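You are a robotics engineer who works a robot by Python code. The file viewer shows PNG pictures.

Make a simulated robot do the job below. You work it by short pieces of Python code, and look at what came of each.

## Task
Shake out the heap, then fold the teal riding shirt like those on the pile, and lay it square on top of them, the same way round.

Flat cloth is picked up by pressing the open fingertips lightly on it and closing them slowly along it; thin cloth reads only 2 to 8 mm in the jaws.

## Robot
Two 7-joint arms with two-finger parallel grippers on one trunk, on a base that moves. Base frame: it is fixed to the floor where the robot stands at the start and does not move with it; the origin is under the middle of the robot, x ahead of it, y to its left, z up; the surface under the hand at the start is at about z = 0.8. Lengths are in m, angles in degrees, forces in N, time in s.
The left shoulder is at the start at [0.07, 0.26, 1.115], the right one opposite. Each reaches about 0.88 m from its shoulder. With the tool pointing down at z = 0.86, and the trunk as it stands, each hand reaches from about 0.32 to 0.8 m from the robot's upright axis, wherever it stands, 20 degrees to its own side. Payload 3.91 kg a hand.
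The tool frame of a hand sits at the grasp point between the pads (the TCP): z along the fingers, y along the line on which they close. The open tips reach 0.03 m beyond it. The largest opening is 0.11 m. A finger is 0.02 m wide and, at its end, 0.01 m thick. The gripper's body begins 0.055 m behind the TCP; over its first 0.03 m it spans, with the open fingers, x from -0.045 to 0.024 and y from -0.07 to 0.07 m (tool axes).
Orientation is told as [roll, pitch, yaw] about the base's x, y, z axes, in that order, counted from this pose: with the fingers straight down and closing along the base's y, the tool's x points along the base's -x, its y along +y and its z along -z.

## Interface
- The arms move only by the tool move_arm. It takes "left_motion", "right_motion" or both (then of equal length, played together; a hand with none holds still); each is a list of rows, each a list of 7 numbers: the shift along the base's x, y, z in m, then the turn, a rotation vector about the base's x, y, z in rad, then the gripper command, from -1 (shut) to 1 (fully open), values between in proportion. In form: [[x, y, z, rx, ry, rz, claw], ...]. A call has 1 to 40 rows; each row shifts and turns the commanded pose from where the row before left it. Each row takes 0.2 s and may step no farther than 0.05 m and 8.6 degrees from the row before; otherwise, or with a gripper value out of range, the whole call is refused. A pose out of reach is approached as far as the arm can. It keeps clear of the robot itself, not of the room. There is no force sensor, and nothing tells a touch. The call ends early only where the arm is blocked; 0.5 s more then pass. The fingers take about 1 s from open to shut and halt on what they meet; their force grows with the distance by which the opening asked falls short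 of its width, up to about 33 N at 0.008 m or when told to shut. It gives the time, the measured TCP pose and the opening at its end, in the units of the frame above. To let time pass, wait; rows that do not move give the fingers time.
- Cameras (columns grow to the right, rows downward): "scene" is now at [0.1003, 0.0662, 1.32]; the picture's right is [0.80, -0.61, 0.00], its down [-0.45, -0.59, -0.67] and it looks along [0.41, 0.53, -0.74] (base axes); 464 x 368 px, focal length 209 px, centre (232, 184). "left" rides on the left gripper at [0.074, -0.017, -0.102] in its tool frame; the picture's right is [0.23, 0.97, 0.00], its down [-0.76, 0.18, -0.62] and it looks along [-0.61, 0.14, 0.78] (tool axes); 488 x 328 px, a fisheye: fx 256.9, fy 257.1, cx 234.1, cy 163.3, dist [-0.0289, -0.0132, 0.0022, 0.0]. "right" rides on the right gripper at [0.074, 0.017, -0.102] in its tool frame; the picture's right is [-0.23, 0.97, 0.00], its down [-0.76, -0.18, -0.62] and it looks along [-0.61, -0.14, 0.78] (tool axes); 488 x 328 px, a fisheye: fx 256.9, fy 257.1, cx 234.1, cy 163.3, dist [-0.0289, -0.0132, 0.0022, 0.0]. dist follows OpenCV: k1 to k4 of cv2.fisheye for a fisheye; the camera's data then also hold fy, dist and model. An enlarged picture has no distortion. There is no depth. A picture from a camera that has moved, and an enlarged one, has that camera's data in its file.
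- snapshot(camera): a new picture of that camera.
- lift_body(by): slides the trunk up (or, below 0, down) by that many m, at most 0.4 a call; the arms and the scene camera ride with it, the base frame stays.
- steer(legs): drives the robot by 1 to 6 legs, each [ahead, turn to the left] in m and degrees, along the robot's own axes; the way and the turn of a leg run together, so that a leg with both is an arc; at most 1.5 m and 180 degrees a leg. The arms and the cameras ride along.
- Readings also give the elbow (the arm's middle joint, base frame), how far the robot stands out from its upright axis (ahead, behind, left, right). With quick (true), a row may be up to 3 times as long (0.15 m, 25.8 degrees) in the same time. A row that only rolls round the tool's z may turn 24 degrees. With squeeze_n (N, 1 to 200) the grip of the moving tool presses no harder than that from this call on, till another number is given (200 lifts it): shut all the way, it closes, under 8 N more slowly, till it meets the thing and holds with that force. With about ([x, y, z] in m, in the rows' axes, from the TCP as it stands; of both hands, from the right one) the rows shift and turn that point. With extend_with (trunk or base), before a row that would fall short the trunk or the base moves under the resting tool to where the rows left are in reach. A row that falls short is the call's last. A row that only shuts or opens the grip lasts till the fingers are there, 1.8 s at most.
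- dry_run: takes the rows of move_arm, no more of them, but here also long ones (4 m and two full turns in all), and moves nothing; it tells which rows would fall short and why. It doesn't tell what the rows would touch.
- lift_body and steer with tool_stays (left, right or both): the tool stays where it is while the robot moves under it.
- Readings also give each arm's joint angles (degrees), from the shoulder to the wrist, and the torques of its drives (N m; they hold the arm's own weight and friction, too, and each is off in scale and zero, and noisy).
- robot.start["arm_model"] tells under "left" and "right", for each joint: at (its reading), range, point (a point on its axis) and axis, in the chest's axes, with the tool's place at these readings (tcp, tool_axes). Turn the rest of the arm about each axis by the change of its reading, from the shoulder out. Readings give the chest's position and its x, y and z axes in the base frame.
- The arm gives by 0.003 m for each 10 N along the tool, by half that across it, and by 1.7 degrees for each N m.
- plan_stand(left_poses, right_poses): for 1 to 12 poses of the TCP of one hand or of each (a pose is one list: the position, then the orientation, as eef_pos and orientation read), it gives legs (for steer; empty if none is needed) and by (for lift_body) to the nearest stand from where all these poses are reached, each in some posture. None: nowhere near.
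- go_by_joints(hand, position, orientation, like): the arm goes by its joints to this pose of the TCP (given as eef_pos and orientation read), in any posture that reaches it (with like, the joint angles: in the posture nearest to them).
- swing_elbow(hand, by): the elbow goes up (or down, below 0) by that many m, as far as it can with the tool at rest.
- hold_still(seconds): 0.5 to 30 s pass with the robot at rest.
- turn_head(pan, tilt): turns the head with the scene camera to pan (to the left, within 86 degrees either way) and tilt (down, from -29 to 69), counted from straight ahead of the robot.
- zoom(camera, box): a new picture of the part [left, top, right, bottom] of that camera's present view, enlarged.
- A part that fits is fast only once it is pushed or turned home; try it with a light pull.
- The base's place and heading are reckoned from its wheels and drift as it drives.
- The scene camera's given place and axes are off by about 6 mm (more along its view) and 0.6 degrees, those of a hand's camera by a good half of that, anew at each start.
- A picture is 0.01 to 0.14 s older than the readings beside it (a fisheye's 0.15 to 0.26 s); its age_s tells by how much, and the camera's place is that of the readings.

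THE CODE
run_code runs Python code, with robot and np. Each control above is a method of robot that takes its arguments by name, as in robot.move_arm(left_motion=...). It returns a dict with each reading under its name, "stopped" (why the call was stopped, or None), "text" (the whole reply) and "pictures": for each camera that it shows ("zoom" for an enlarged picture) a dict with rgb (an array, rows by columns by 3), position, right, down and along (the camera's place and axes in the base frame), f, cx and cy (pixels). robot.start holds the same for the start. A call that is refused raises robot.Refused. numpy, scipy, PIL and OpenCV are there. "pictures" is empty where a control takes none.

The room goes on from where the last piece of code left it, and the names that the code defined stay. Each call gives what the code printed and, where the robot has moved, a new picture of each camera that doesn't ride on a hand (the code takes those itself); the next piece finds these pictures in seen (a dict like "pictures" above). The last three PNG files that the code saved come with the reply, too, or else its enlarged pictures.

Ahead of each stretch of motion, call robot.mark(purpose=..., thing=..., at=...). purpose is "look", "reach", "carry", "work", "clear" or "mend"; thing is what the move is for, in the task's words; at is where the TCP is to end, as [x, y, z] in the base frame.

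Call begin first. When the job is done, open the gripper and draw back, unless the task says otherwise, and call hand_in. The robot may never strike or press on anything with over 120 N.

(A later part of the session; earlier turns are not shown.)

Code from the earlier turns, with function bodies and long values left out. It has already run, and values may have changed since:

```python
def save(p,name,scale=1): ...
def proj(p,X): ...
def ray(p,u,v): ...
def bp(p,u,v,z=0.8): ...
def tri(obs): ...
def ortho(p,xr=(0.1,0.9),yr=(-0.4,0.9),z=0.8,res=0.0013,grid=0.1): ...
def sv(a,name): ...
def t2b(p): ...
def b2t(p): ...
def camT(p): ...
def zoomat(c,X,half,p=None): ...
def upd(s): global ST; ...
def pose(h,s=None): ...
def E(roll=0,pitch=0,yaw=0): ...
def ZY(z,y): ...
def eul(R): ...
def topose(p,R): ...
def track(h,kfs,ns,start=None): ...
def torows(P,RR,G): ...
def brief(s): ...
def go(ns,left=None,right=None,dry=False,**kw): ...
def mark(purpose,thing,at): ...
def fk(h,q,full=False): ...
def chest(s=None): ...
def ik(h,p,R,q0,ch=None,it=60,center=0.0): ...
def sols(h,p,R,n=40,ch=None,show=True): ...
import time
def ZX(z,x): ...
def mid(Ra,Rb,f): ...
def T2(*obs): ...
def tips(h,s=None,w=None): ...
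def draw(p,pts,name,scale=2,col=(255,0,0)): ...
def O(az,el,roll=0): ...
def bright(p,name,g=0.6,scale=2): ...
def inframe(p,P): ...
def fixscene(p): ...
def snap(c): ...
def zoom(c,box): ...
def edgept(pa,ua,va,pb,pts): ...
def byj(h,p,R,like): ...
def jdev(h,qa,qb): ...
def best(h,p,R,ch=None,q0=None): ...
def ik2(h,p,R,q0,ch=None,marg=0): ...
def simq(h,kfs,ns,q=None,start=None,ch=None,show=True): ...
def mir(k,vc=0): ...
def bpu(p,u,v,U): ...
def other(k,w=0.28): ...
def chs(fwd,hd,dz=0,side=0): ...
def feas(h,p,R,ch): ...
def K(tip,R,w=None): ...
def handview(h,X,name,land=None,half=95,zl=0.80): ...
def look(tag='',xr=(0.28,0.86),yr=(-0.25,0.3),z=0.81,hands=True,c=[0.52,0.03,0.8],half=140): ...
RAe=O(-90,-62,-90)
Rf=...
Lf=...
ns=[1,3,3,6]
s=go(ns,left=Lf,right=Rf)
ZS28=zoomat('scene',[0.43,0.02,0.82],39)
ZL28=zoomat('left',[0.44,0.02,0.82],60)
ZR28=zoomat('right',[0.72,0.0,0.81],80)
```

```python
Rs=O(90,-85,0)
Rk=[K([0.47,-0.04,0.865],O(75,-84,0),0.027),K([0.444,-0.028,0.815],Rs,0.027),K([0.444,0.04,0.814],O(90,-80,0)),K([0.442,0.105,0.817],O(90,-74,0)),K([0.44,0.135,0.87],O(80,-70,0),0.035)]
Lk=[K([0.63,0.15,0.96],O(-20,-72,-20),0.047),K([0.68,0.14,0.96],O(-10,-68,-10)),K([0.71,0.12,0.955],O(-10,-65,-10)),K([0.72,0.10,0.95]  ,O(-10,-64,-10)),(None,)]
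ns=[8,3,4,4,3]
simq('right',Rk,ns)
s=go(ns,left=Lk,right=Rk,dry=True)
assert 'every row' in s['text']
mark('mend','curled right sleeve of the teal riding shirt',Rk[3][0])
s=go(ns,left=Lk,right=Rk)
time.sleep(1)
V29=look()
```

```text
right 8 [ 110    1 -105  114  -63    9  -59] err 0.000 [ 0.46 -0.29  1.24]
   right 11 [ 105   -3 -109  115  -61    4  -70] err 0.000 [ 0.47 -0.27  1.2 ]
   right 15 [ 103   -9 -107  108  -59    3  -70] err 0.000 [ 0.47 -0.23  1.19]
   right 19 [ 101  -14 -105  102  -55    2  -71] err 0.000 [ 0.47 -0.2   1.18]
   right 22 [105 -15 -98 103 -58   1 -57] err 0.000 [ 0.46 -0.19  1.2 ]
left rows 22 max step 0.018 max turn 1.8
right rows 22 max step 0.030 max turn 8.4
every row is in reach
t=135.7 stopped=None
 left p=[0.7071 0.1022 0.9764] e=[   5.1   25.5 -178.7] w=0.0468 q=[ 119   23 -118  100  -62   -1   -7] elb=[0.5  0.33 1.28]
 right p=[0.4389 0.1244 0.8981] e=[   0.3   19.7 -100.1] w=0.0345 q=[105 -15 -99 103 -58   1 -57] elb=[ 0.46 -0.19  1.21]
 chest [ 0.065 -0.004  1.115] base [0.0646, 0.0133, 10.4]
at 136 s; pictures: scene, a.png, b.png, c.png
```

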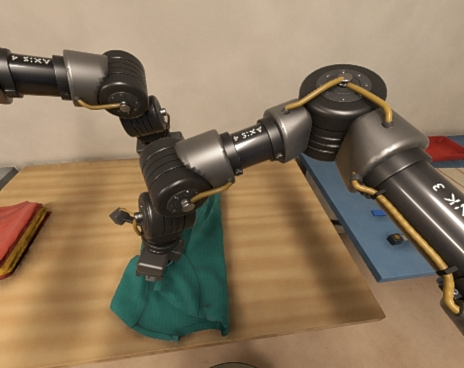

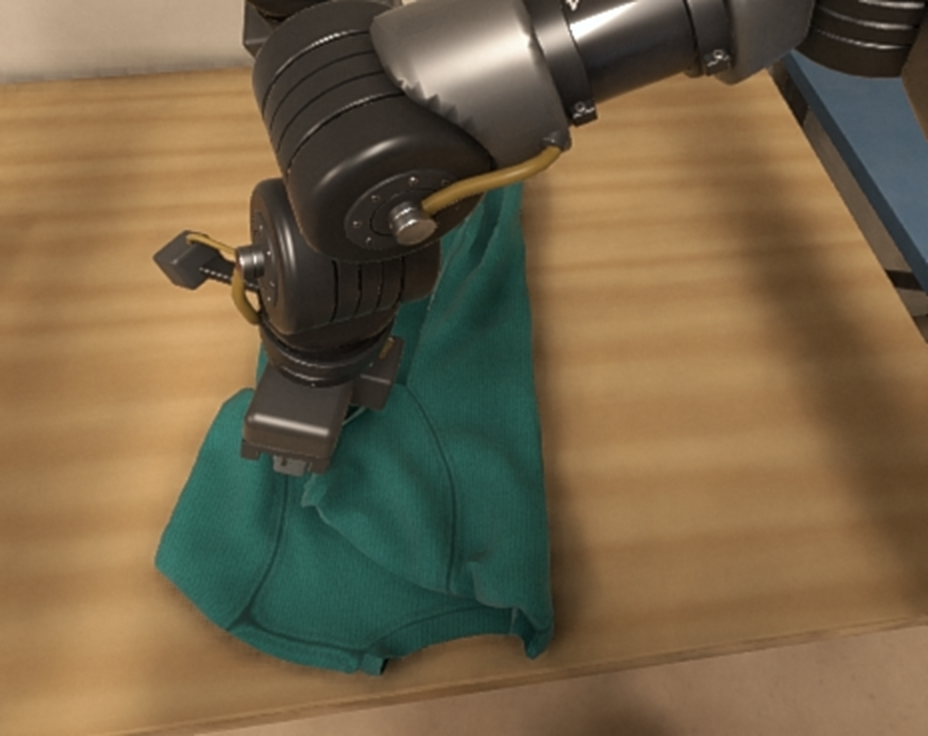

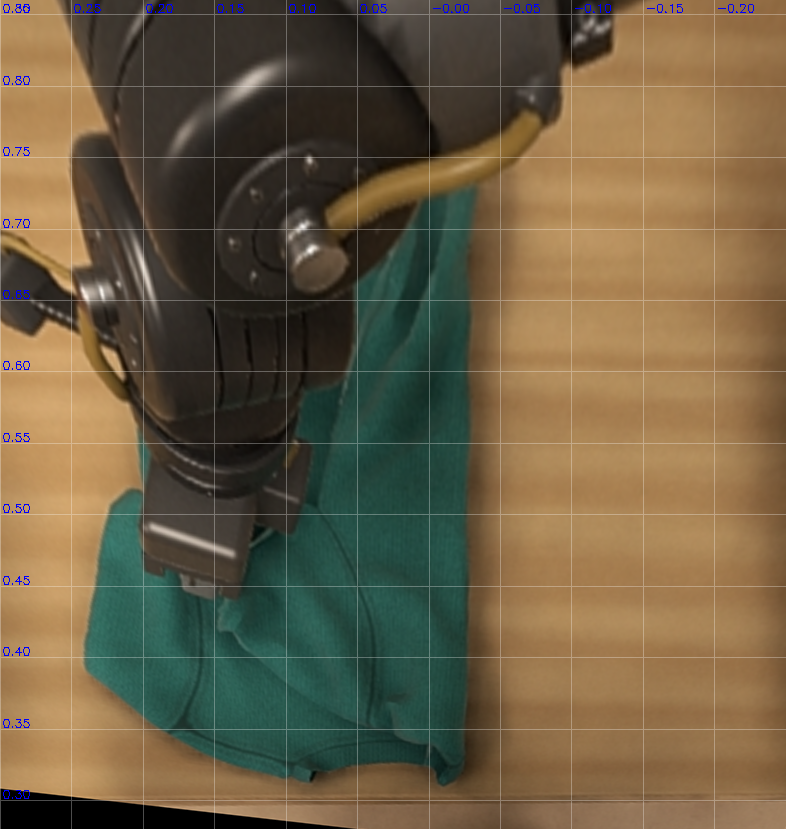

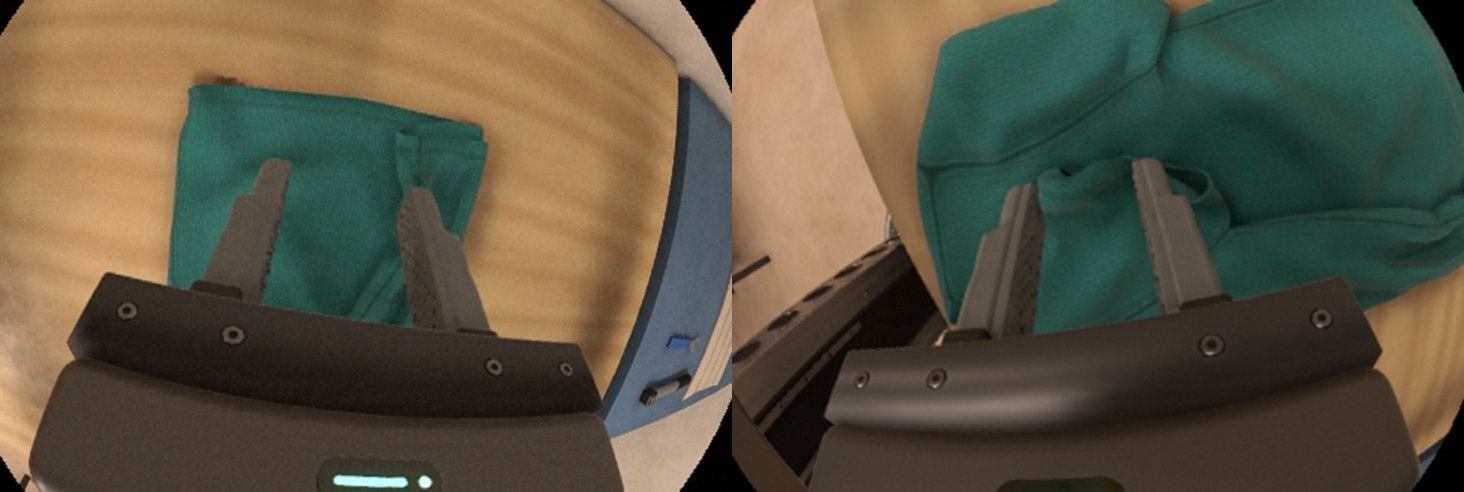

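```python
Rp=O(-90,-62,-90)
Rk=[K([0.475,0.05,0.865],O(88,-84,0),0.10),K([0.48,0.032,0.807],O(90,-88,0),0.10)]
Lk=[K([0.56,0.18,0.875],O(-70,-64,-70),0.0),K([0.545,0.178,0.8065],Rp,0.0)]
ns=[6,4]
simq('left',Lk,ns); simq('right',Rk,ns)
s=go(ns,left=Lk,right=Rk,dry=True)
assert 'every row' in s['text']
mark('mend','right flap of the teal riding shirt',[0.48,-0.033,0.837])
s=go(ns,left=Lk,right=Rk)
s=go([4],right=[K([0.48,0.0,0.807],O(90,-88,0))])
V30=look()
```

```text
left 6 [ 114   55 -118  127  -50    2  -12] err 0.000 [0.42 0.51 1.2 ]
   left 10 [ 103   55 -121  120  -43    6  -19] err 0.000 [0.44 0.51 1.15]
   right 6 [ 110  -12 -104   99  -63   14  -72] err 0.000 [ 0.46 -0.21  1.23]
   right 10 [ 105  -14 -111   97  -62   11  -76] err 0.000 [ 0.47 -0.2   1.2 ]
left rows 10 max step 0.042 max turn 4.3
right rows 10 max step 0.020 max turn 2.7
every row is in reach
t=138.2 stopped=None
 left p=[0.5446 0.1925 0.8335] e=[  28.2    0.2 -179.7] w=0.0000 q=[ 103   55 -121  121  -42    6  -19] elb=[0.44 0.51 1.16]
 right p=[0.4792 0.0311 0.837 ] e=[ -0.1   2.2 -90.2] w=0.1005 q=[ 104  -14 -110   97  -62   10  -76] elb=[ 0.47 -0.2   1.19]
 chest [ 0.065 -0.003  1.116] base [0.0646, 0.0133, 10.4]
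t=139.5 stopped=None
 left p=[0.5448 0.1927 0.8334] e=[  28.1    0.2 -179.7] w=0.0000 q=[ 104   55 -121  121  -42    6  -19] elb=[0.44 0.51 1.16]
 right p=[ 4.799e-01 -8.000e-04  8.366e-01] e=[  0.    1.8 -89.7] w=0.1005 q=[ 104   -9 -111  102  -62    9  -77] elb=[ 0.47 -0.23  1.2 ]
 chest [ 0.065 -0.003  1.116] base [0.0646, 0.0133, 10.4]
at 140 s; pictures: scene, a.png, b.png, c.png
```

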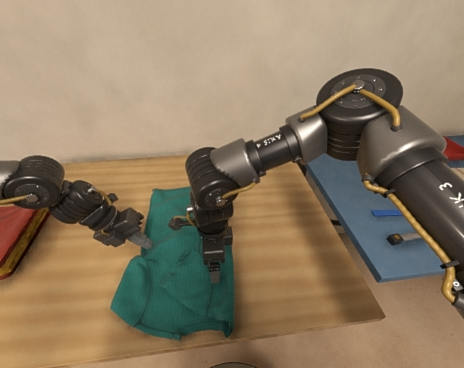

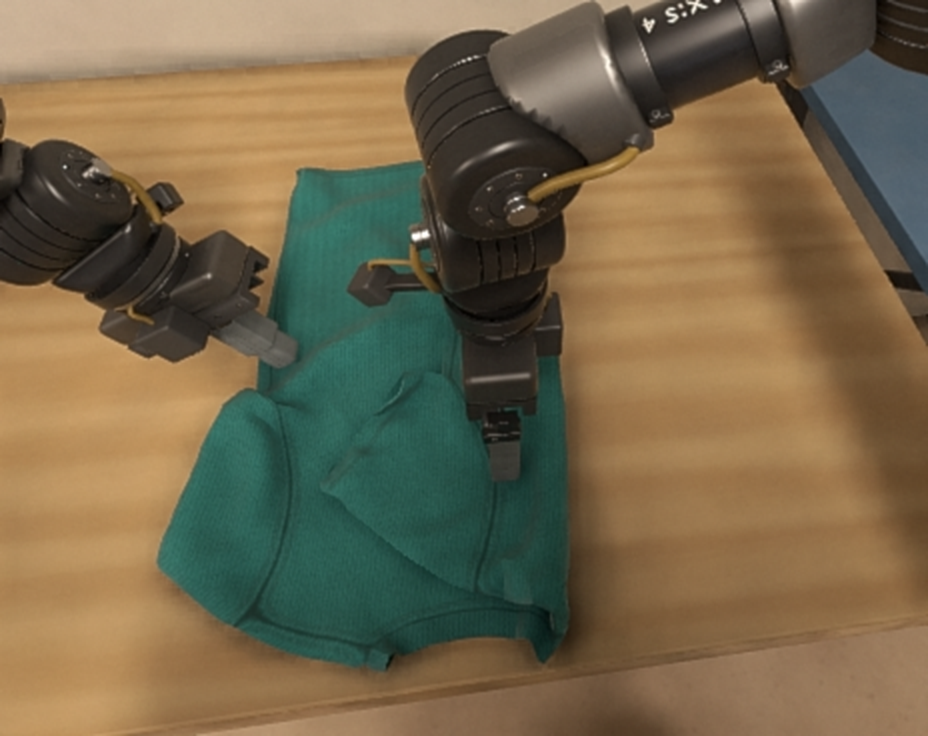

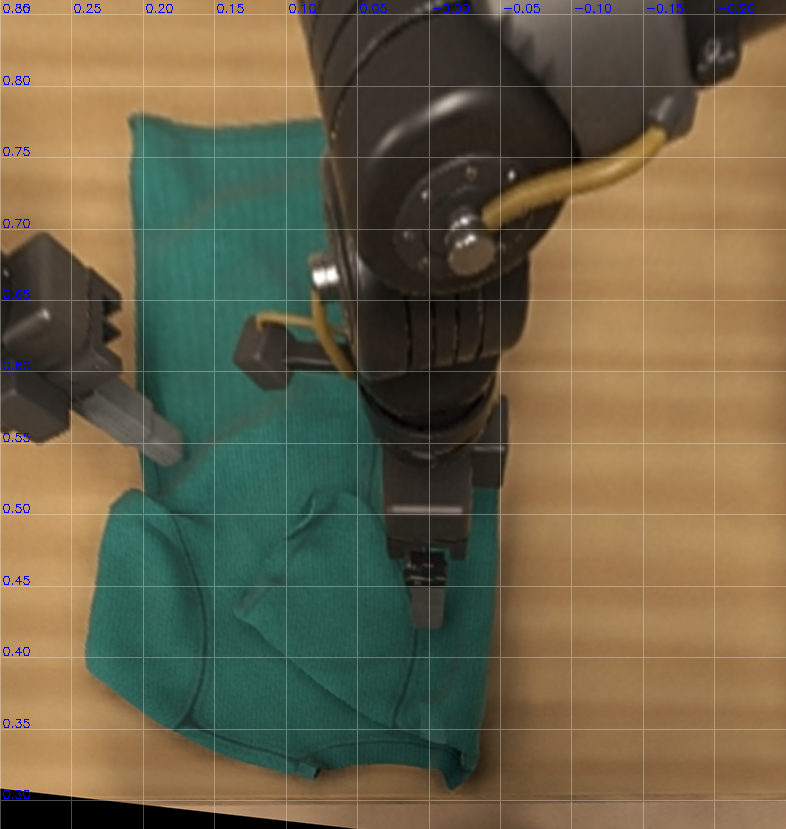

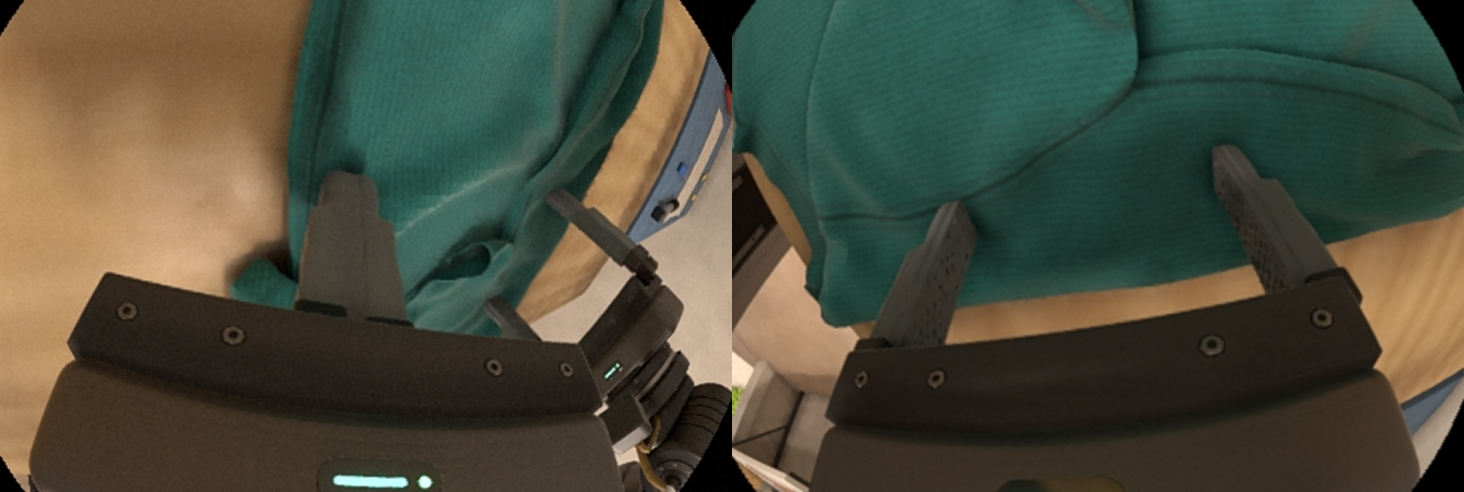

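```python
s=go([4],right=[K([0.478,-0.033,0.807],O(97,-88,0))])
V31=look()
```

```text
t=140.8 stopped=None
 left p=[0.5447 0.1926 0.8335] e=[  28.1    0.2 -179.7] w=0.0000 q=[ 104   55 -121  121  -42    6  -19] elb=[0.44 0.51 1.16]
 right p=[ 0.4782 -0.0345  0.8371] e=[  0.1   2.4 -83.1] w=0.1005 q=[ 106   -4 -113  107  -60    8  -83] elb=[ 0.47 -0.26  1.2 ]
 chest [ 0.065 -0.004  1.115] base [0.0646, 0.0133, 10.4]
at 141 s; pictures: scene, a.png, b.png, c.png
```

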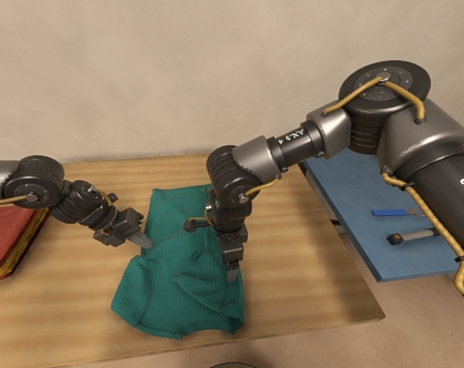

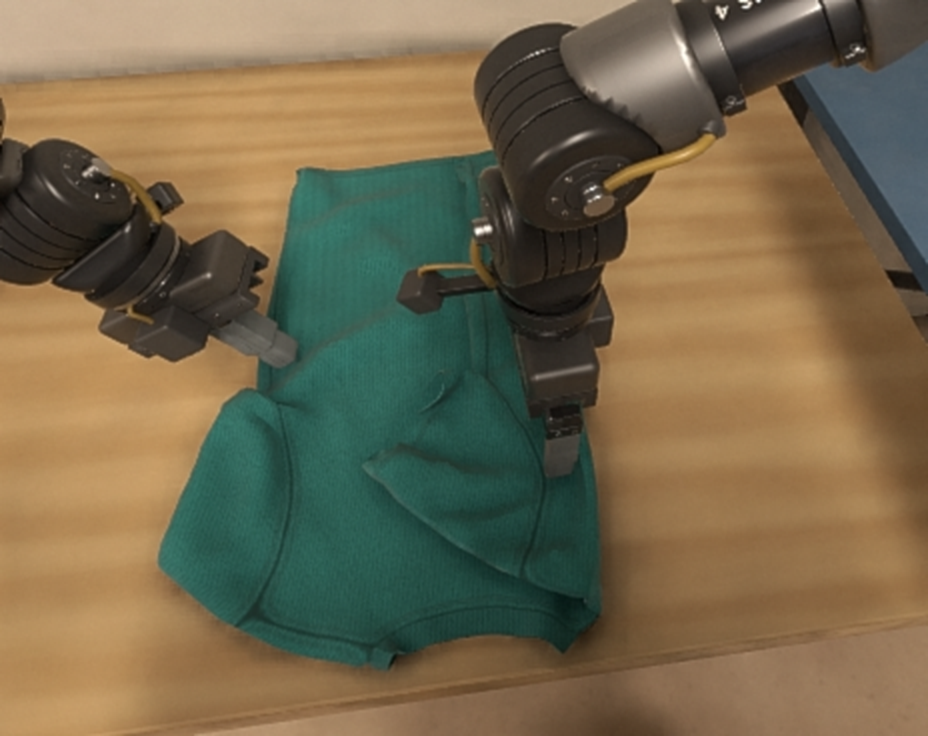

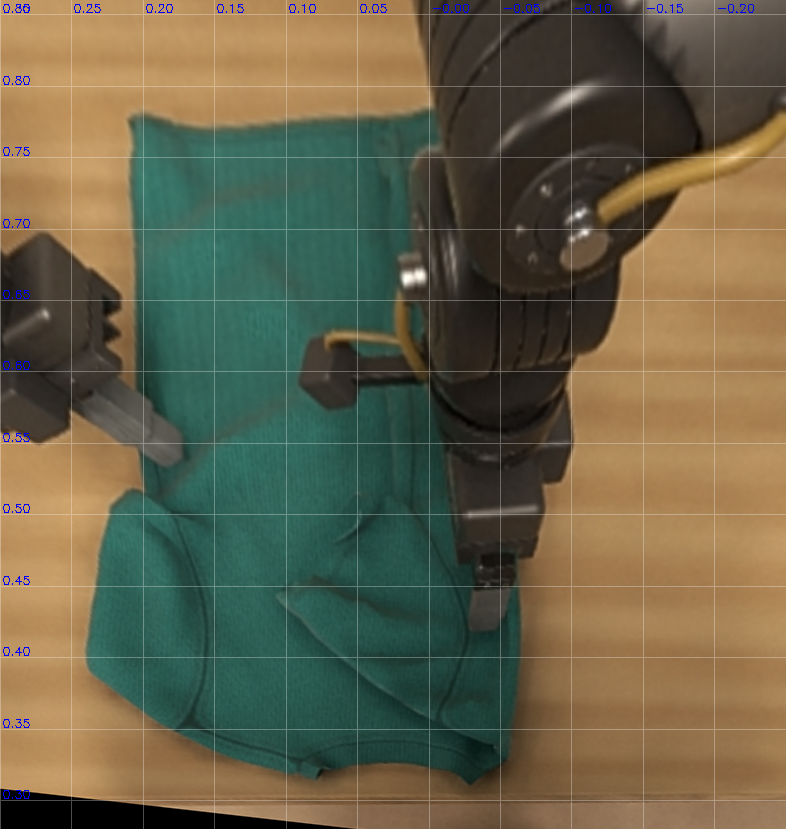

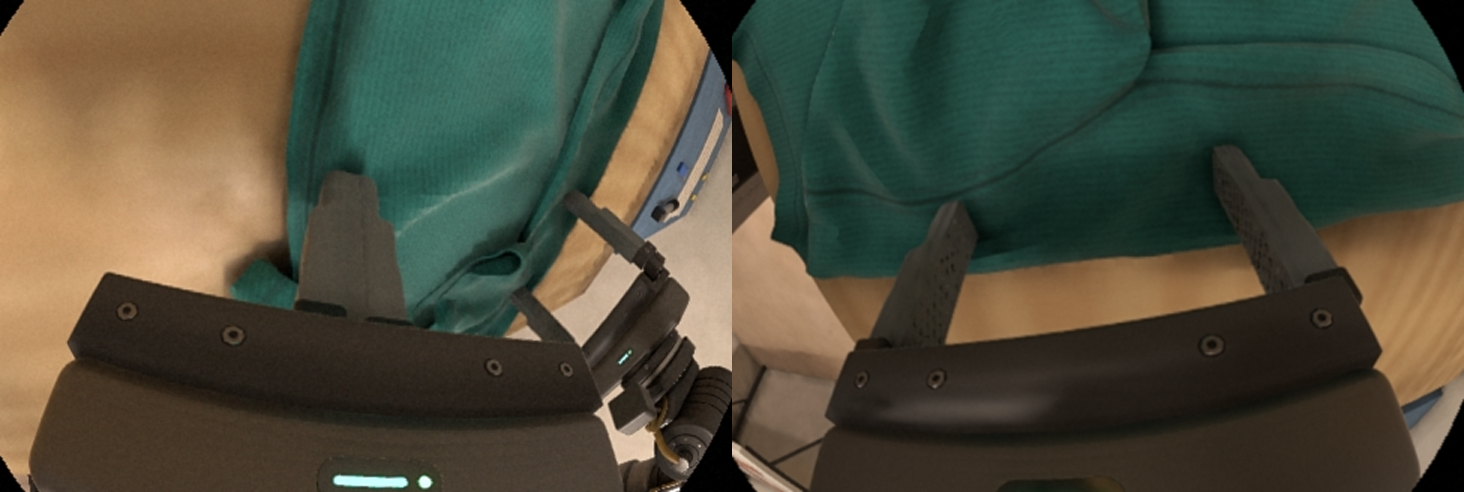

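```python
RB2=O(-3,-62,0)
Rk=[K([0.478,-0.033,0.85],O(92,-88,0),0.09),K([0.46,0.0,0.92],O(20,-88,0),0.047)]
Lk=[K([0.55,0.182,0.85],O(-80,-64,-80),0.01),K([0.735,0.205,0.90],RB2,0.047)]
ns=[3,9]
s=go(ns,left=Lk,right=Rk,dry=True)
assert 'every row' in s['text']
mark('reach','left sleeve and hem corner of the teal riding shirt',[0.75,0.205,0.83])
s=go(ns,left=Lk,right=Rk)
s=upd(robot.steer(legs=[[0,24]],tool_stays='left')); brief(s)
V32=look(yr=(-0.15,0.35))
```

```text
left rows 12 max step 0.028 max turn 3.8
right rows 12 max step 0.017 max turn 8.0
every row is in reach
t=143.8 stopped=None
 left p=[0.7215 0.2051 0.9265] e=[ -0.3  28.  176.8] w=0.0471 q=[ 116   35 -124  103  -58  -10  -21] elb=[0.49 0.4  1.24]
 right p=[4.592e-01 5.000e-04 9.503e-01] e=[   0.     1.7 -159.9] w=0.0471 q=[ 118   -7 -101  108  -67   20    0] elb=[ 0.44 -0.23  1.28]
 chest [ 0.065 -0.003  1.116] base [0.0646, 0.0133, 10.4]
t=148.1 stopped=None
 left p=[0.719  0.2133 0.926 ] e=[ -0.5  27.7 177.7] w=0.0471 q=[ 108    0 -117   70  -53    4  -35] elb=[0.41 0.35 1.22]
 right p=[0.4221 0.1648 0.9499] e=[   0.     1.5 -135. ] w=0.0471 q=[ 118   -7 -101  108  -68   20   -1] elb=[ 0.5  -0.06  1.28]
 chest [ 0.065 -0.004  1.115] base [0.0643, 0.0164, 35.2]
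at 148 s; pictures: scene, a.png, b.png, c.png
```

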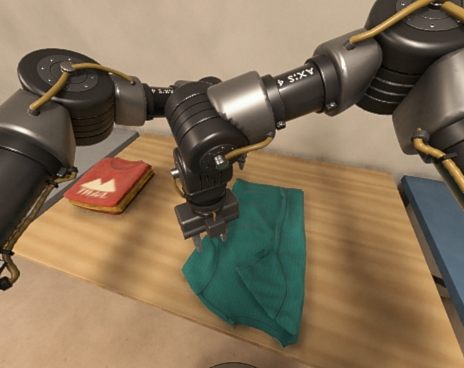

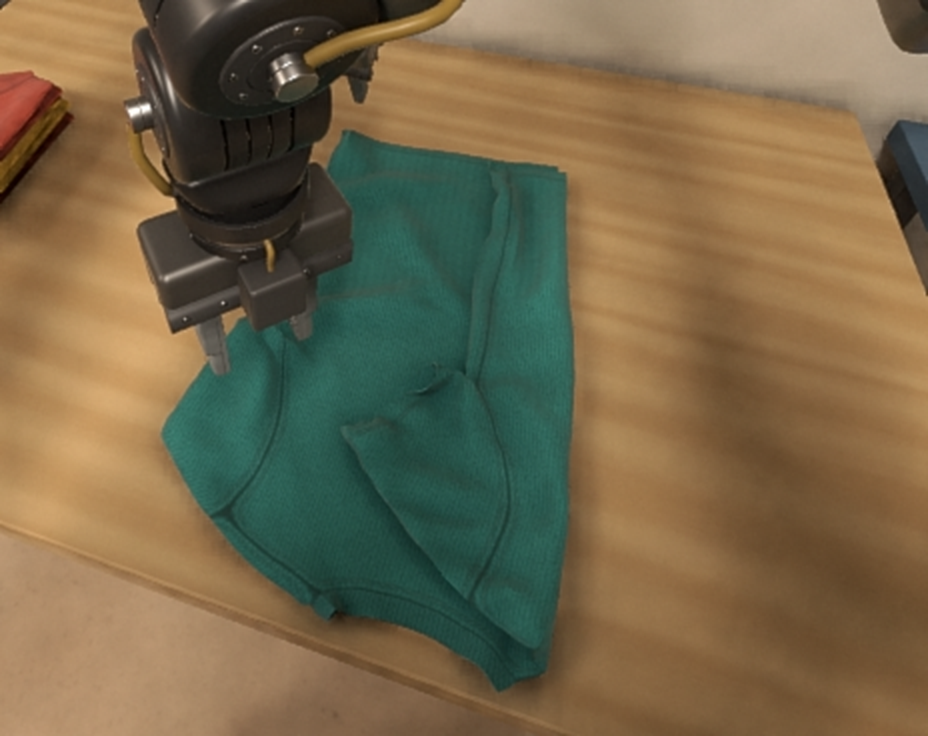

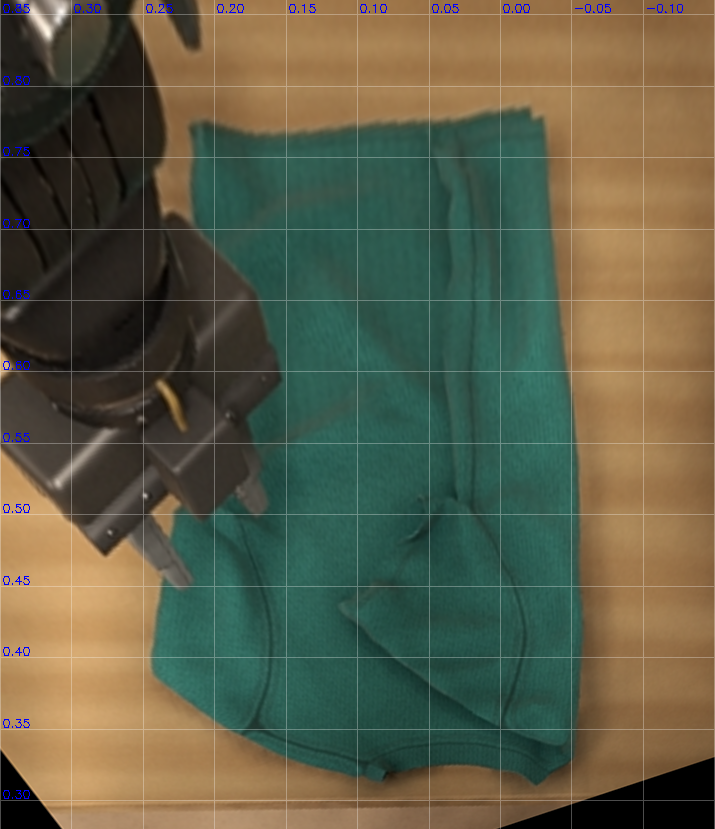

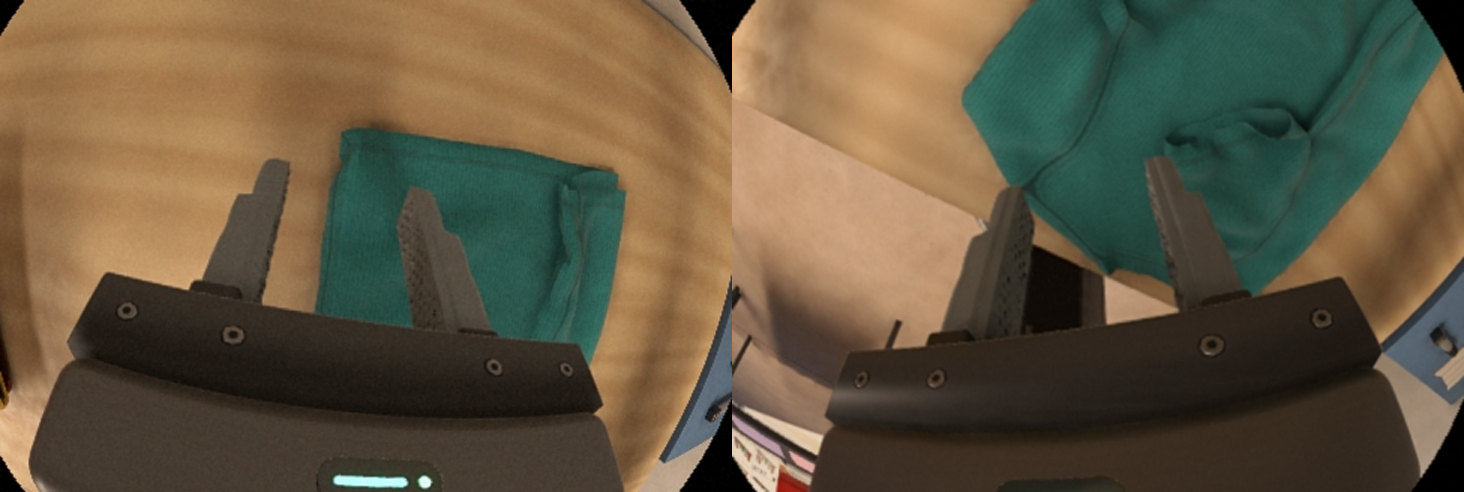

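```python
RA=O(0,-90,0); RB2=O(2,-62,0)
Rk=[K([0.425,0.2335,0.85],RA,0.047)]; Lk=[K([0.742,0.2115,0.85],RB2,0.047)]
Rf=[K([0.425,0.2335,0.803],RA),K([0.425,0.14,0.87],O(90,-76,90)),K([0.425,0.066,0.82],O(90,-64,90))]
Lf=[K([0.745,0.2115,0.805],RB2),K([0.745,0.16,0.845],O(0,-57,0)),K([0.745,0.12,0.82],O(0,-54,0))]
s=go([6,2,4,4],left=Lk+Lf,right=Rk+Rf,dry=True)
assert 'every row' in s['text']
s=go([6],left=Lk,right=Rk)
ZR33=handview('right',[0.425,0.2335,0.81],'a.png'); ZL33=handview('left',[0.745,0.2115,0.81],'b.png',land=[0.745,0.2115,0.8])
```

```text
left rows 16 max step 0.026 max turn 1.3
right rows 16 max step 0.040 max turn 7.5
every row is in reach
t=149.8 stopped=None
 left p=[0.7287 0.2109 0.8761] e=[-1.000e-01  2.780e+01 -1.783e+02] w=0.0471 q=[ 102   -2 -119   65  -52    0  -33] elb=[0.42 0.34 1.18]
 right p=[0.4252 0.2329 0.8801] e=[  0.3   0.  179.8] w=0.0471 q=[ 106  -18 -104   88  -72   16   34] elb=[0.49 0.01 1.21]
 chest [ 0.066 -0.004  1.115] base [0.0643, 0.0164, 35.2]
at 150 s; pictures: scene, a.png, b.png
```

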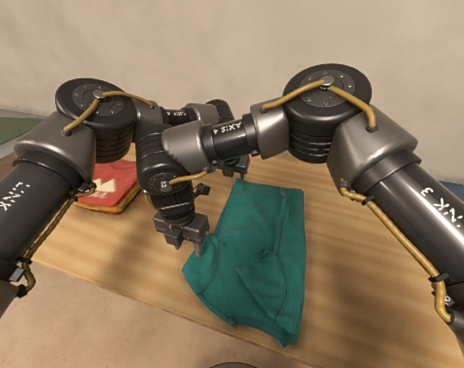

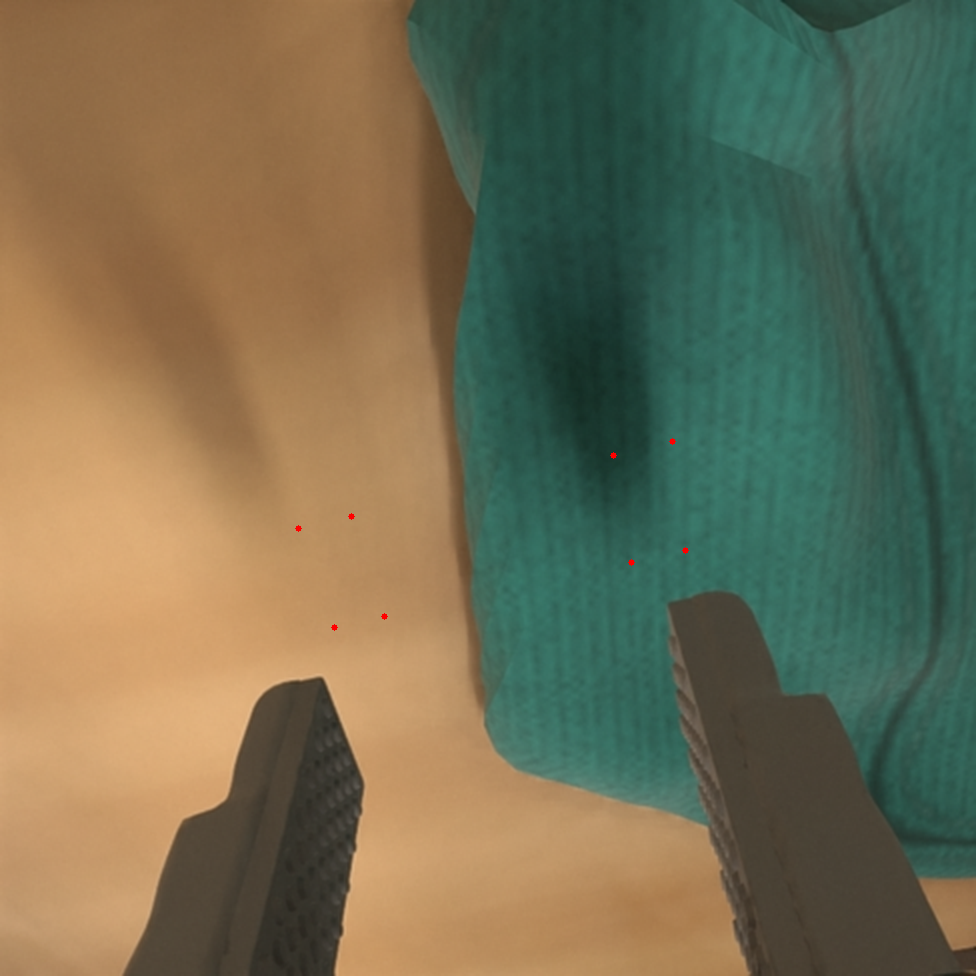

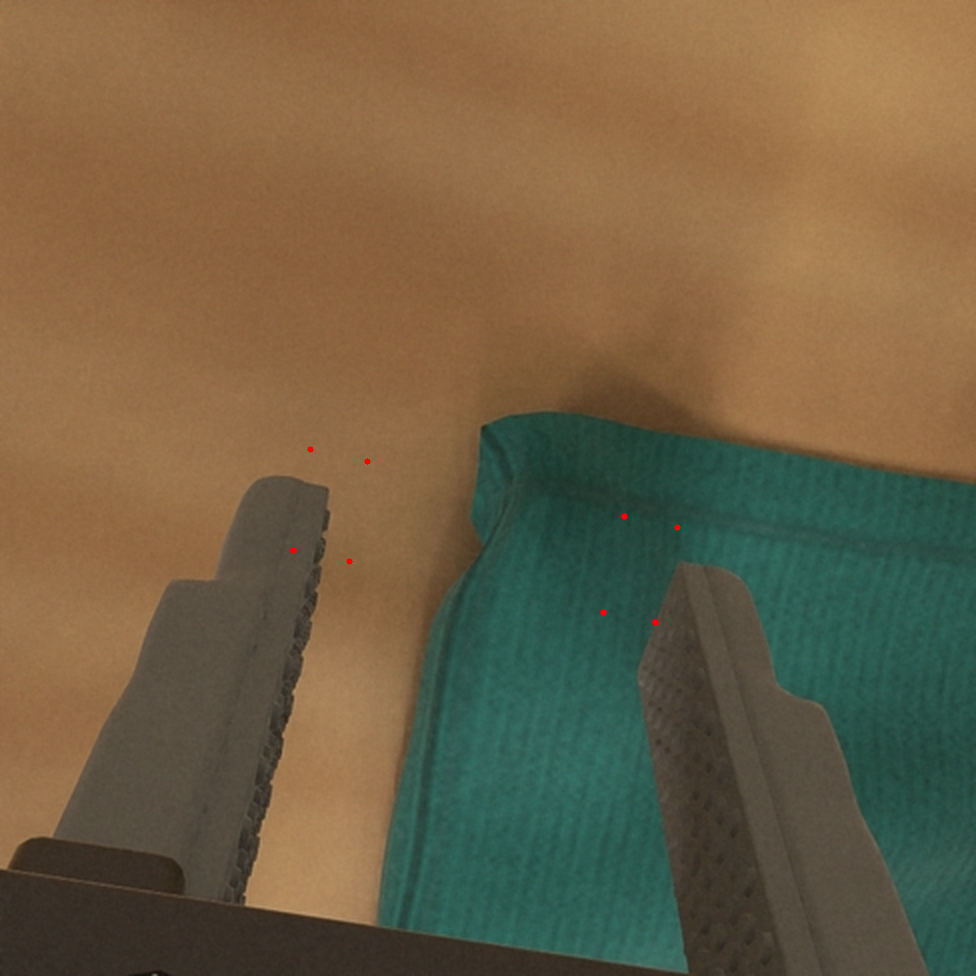

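```python
s=go([3],right=[K([0.42,0.2305,0.803],RA,0.047)],left=[K([0.737,0.2095,0.805],RB2,0.047)])
s=go([6],right=[K([0.42,0.213,0.803],RA,0.0)],left=[K([0.737,0.1915,0.805],RB2,0.0)])
bright(zoomat('right',[0.42,0.213,0.81],110),'a.png',0.7); bright(zoomat('left',[0.737,0.19,0.81],110),'b.png',0.7)
```

```text
t=151.0 stopped=None
 left p=[0.7222 0.209  0.8338] e=[   0.5   28.3 -177.5] w=0.0468 q=[  98   -2 -120   66  -49   -4  -33] elb=[0.42 0.34 1.15]
 right p=[0.4199 0.2312 0.8343] e=[-1.0e-01 -1.0e-01  1.8e+02] w=0.0471 q=[ 101  -19 -107   88  -69   11   35] elb=[0.49 0.02 1.17]
 chest [ 0.065 -0.004  1.115] base [0.0643, 0.0164, 35.2]
t=152.4 stopped=None
 left p=[0.7225 0.1919 0.8339] e=[  -0.4   28.4 -177.9] w=0.0036 q=[  98   -5 -120   64  -50   -4  -32] elb=[0.43 0.32 1.15]
 right p=[0.4192 0.213  0.8343] e=[  -0.5    0.2 -179.9] w=0.0039 q=[ 102  -16 -108   93  -68   10   37] elb=[0.5  0.   1.18]
 chest [ 0.064 -0.004  1.114] base [0.0643, 0.0164, 35.2]
at 152 s; pictures: scene, a.png, b.png
```

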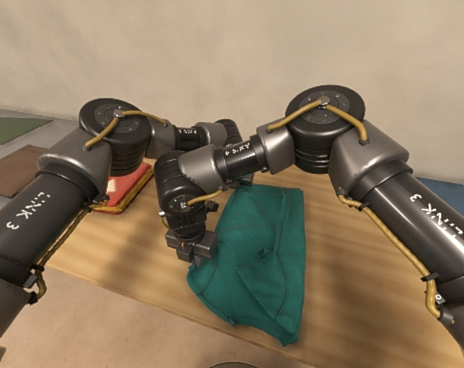

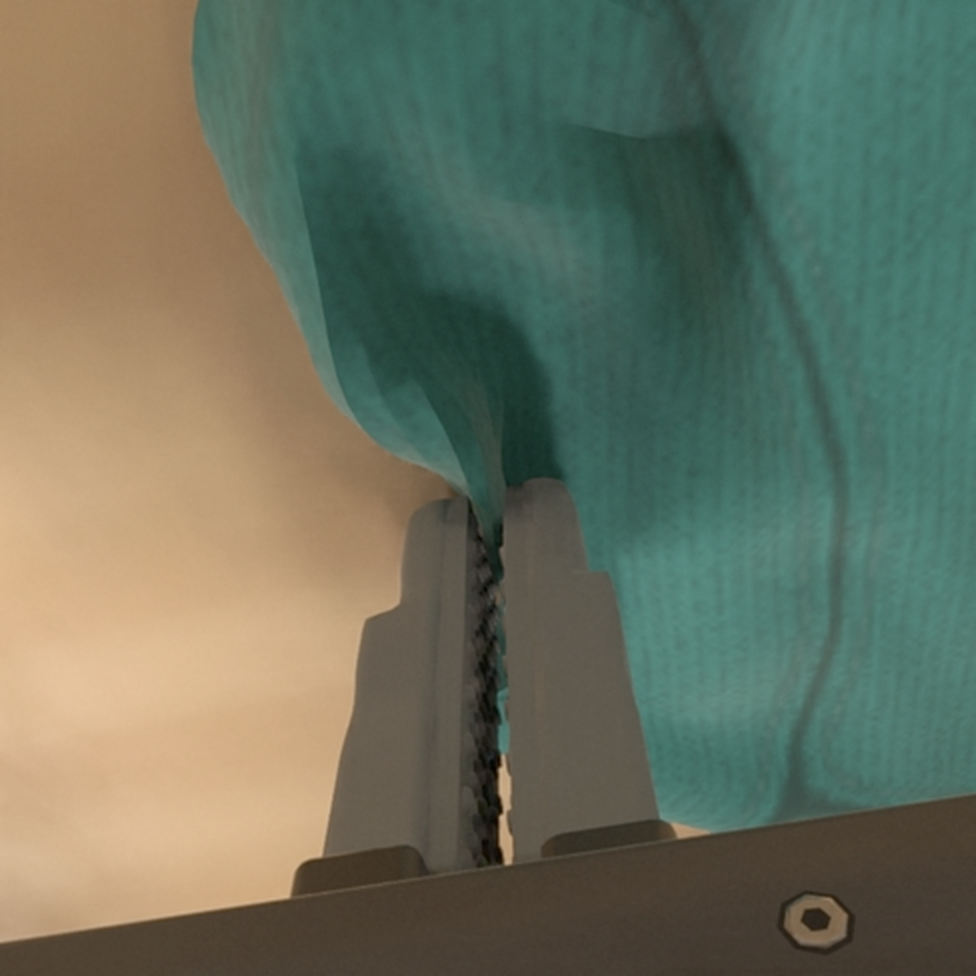

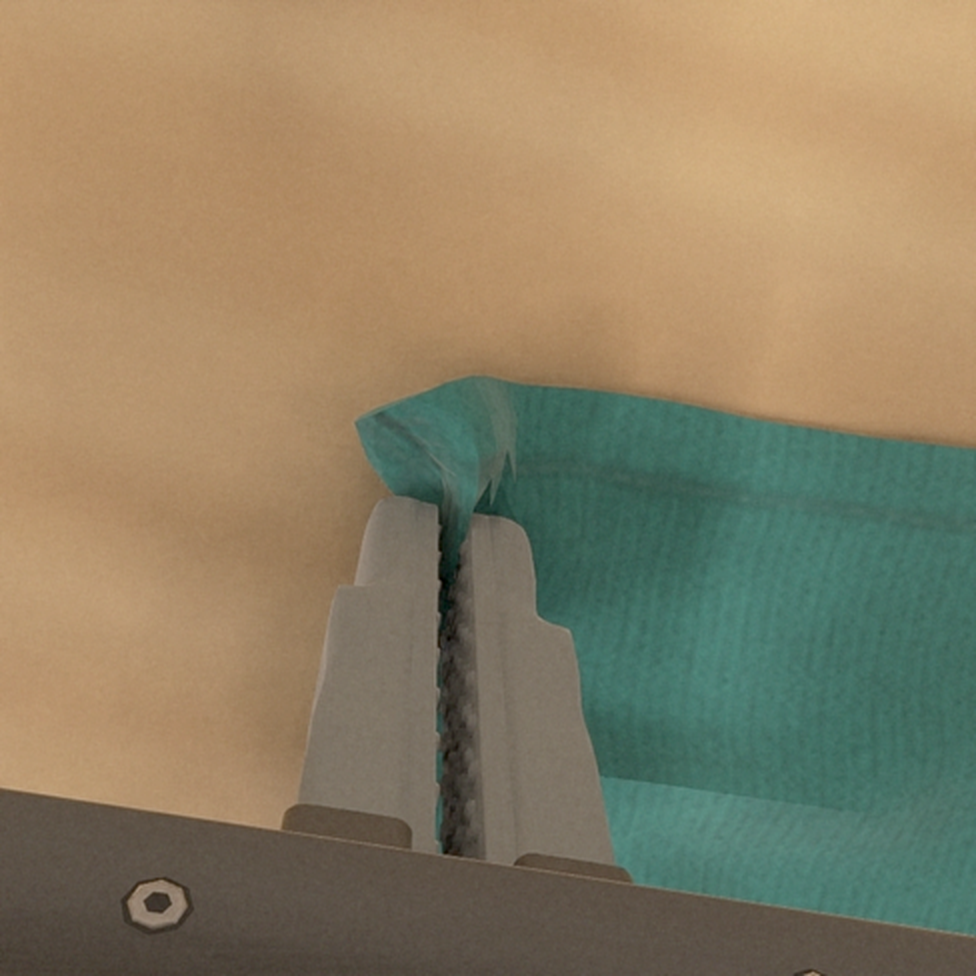

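```python
Rf=[K([0.42,0.197,0.84],O(90,-87,90)),K([0.42,0.14,0.875],O(90,-78,90)),K([0.42,0.09,0.855],O(90,-70,90)),K([0.42,0.07,0.828],O(90,-66,90))]
Lf=[K([0.737,0.185,0.826],RB2),K([0.737,0.16,0.842],O(1,-59,0)),K([0.737,0.136,0.836],O(0,-57,0)),K([0.737,0.1245,0.822],O(0,-56,0))]
ns=[3,4,3,3]
s=go(ns,left=Lf,right=Rf,dry=True)
assert 'every row' in s['text']
mark('work','fold the left side of the teal riding shirt',Rf[-1][0])
s=go(ns,left=Lf,right=Rf)
V34=look(yr=(-0.15,0.35))
```

```text
left rows 13 max step 0.009 max turn 0.8
right rows 13 max step 0.022 max turn 2.7
every row is in reach
t=156.1 stopped=None
 left p=[0.7203 0.1238 0.8429] e=[  0.   33.6 179.6] w=0.0036 q=[  99  -10 -119   67  -49  -11  -27] elb=[0.43 0.29 1.16]
 right p=[0.4205 0.0581 0.8533] e=[-23.5   0.  180. ] w=0.0036 q=[  96   18 -102  139  -62  -21   44] elb=[ 0.59 -0.2   1.15]
 chest [ 0.065 -0.004  1.115] base [0.0643, 0.0164, 35.2]
at 156 s; pictures: scene, a.png, b.png, c.png
```

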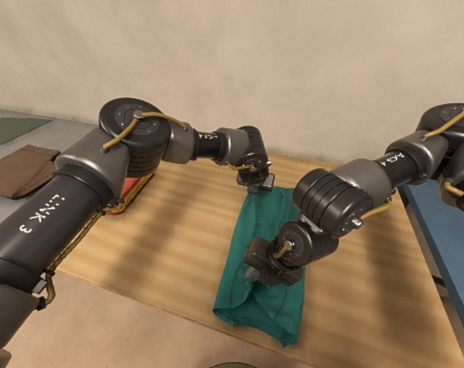

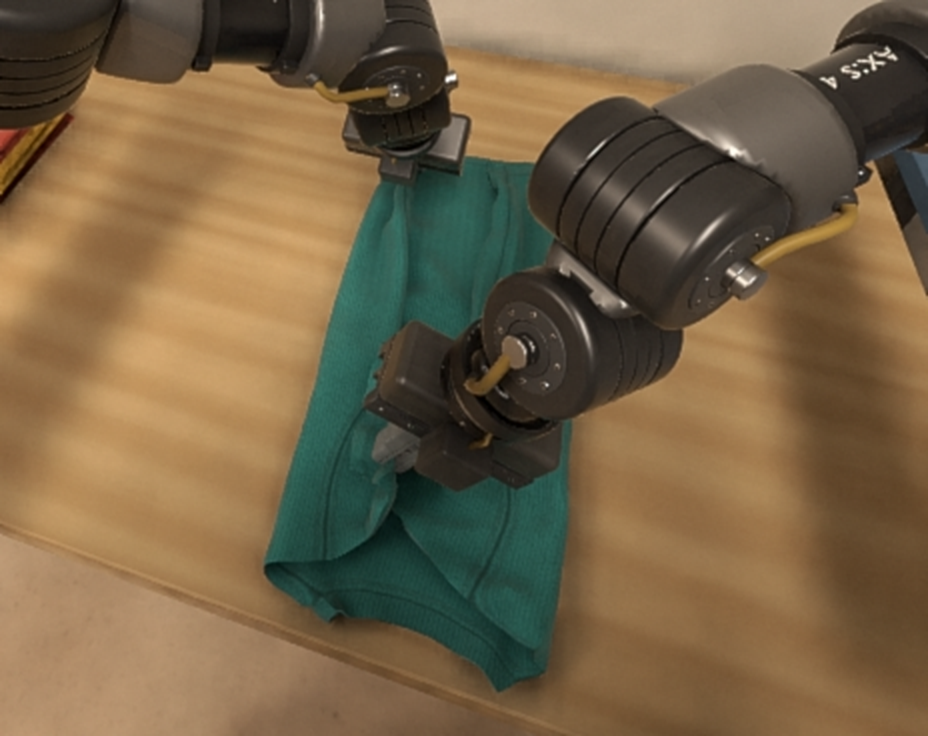

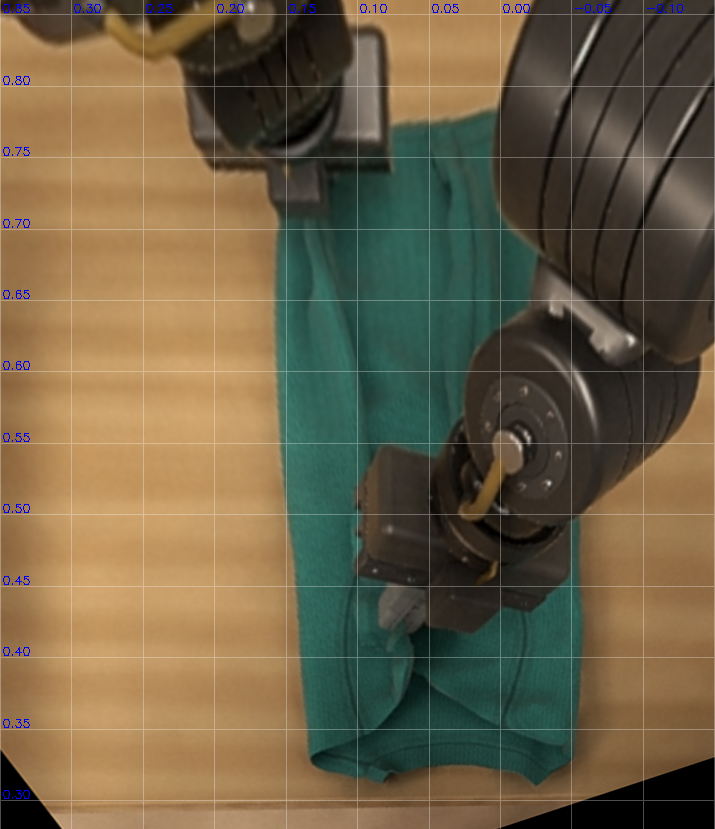

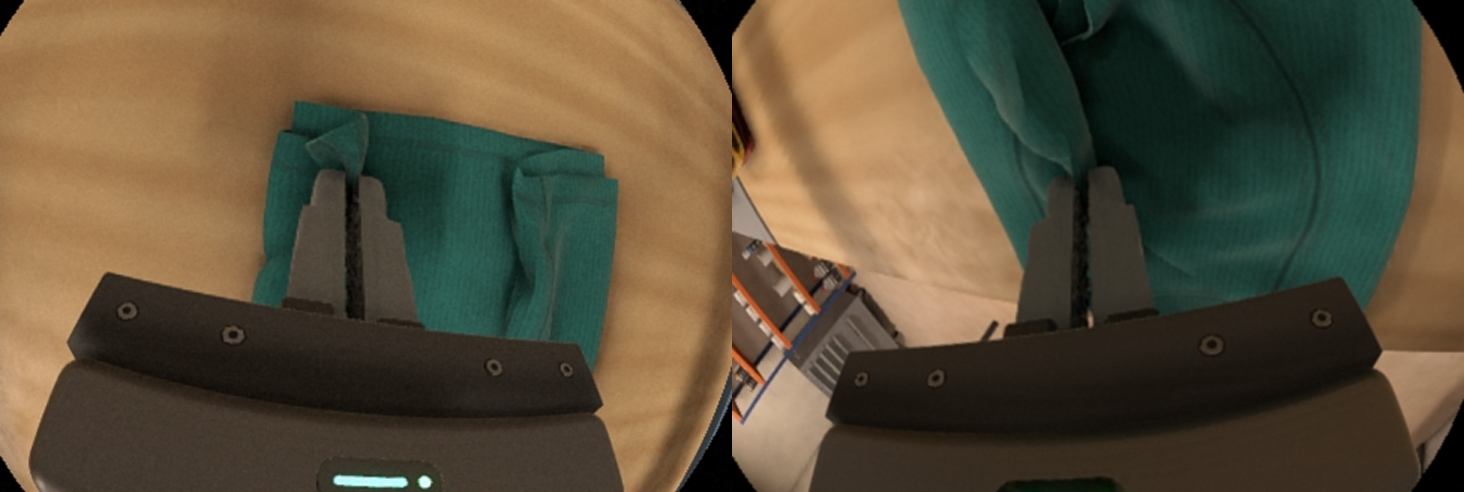

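```python
RAe=O(90,-68,90); RBe=O(0,-56,0)
Rf=[K([0.42,0.052,0.822],RAe,0.0),K([0.42,0.042,0.826],O(90,-72,90),0.03),K([0.422,0.03,0.845],O(90,-80,90),0.03),K([0.435,0.06,0.90],O(90,-88,90),0.02)]
Lf=[K([0.737,0.117,0.816],RBe,0.0),K([0.737,0.105,0.816],RBe,0.03),K([0.736,0.083,0.826],O(0,-54,0),0.032),K([0.66,0.17,0.93],O(-10,-65,0),0.047)]
ns=[2,3,2,5]
s=go(ns,left=Lf,right=Rf,dry=True)
assert 'every row' in s['text']
s=go(ns,left=Lf,right=Rf)
time.sleep(1)
V35=look(yr=(-0.15,0.35))
```

```text
left rows 12 max step 0.043 max turn 3.0
right rows 12 max step 0.017 max turn 4.0
every row is in reach
t=159.4 stopped=None
 left p=[0.647  0.172  0.9567] e=[  0.   24.9 170.1] w=0.0468 q=[ 113    4 -111   88  -58    3  -30] elb=[0.39 0.37 1.25]
 right p=[0.4352 0.0595 0.9297] e=[-2.200e+00 -1.000e-01 -1.799e+02] w=0.0204 q=[ 114    8 -100  128  -69   13   48] elb=[ 0.55 -0.15  1.26]
 chest [ 0.065 -0.004  1.115] base [0.0643, 0.0164, 35.2]
at 159 s; pictures: scene, a.png, b.png, c.png
```

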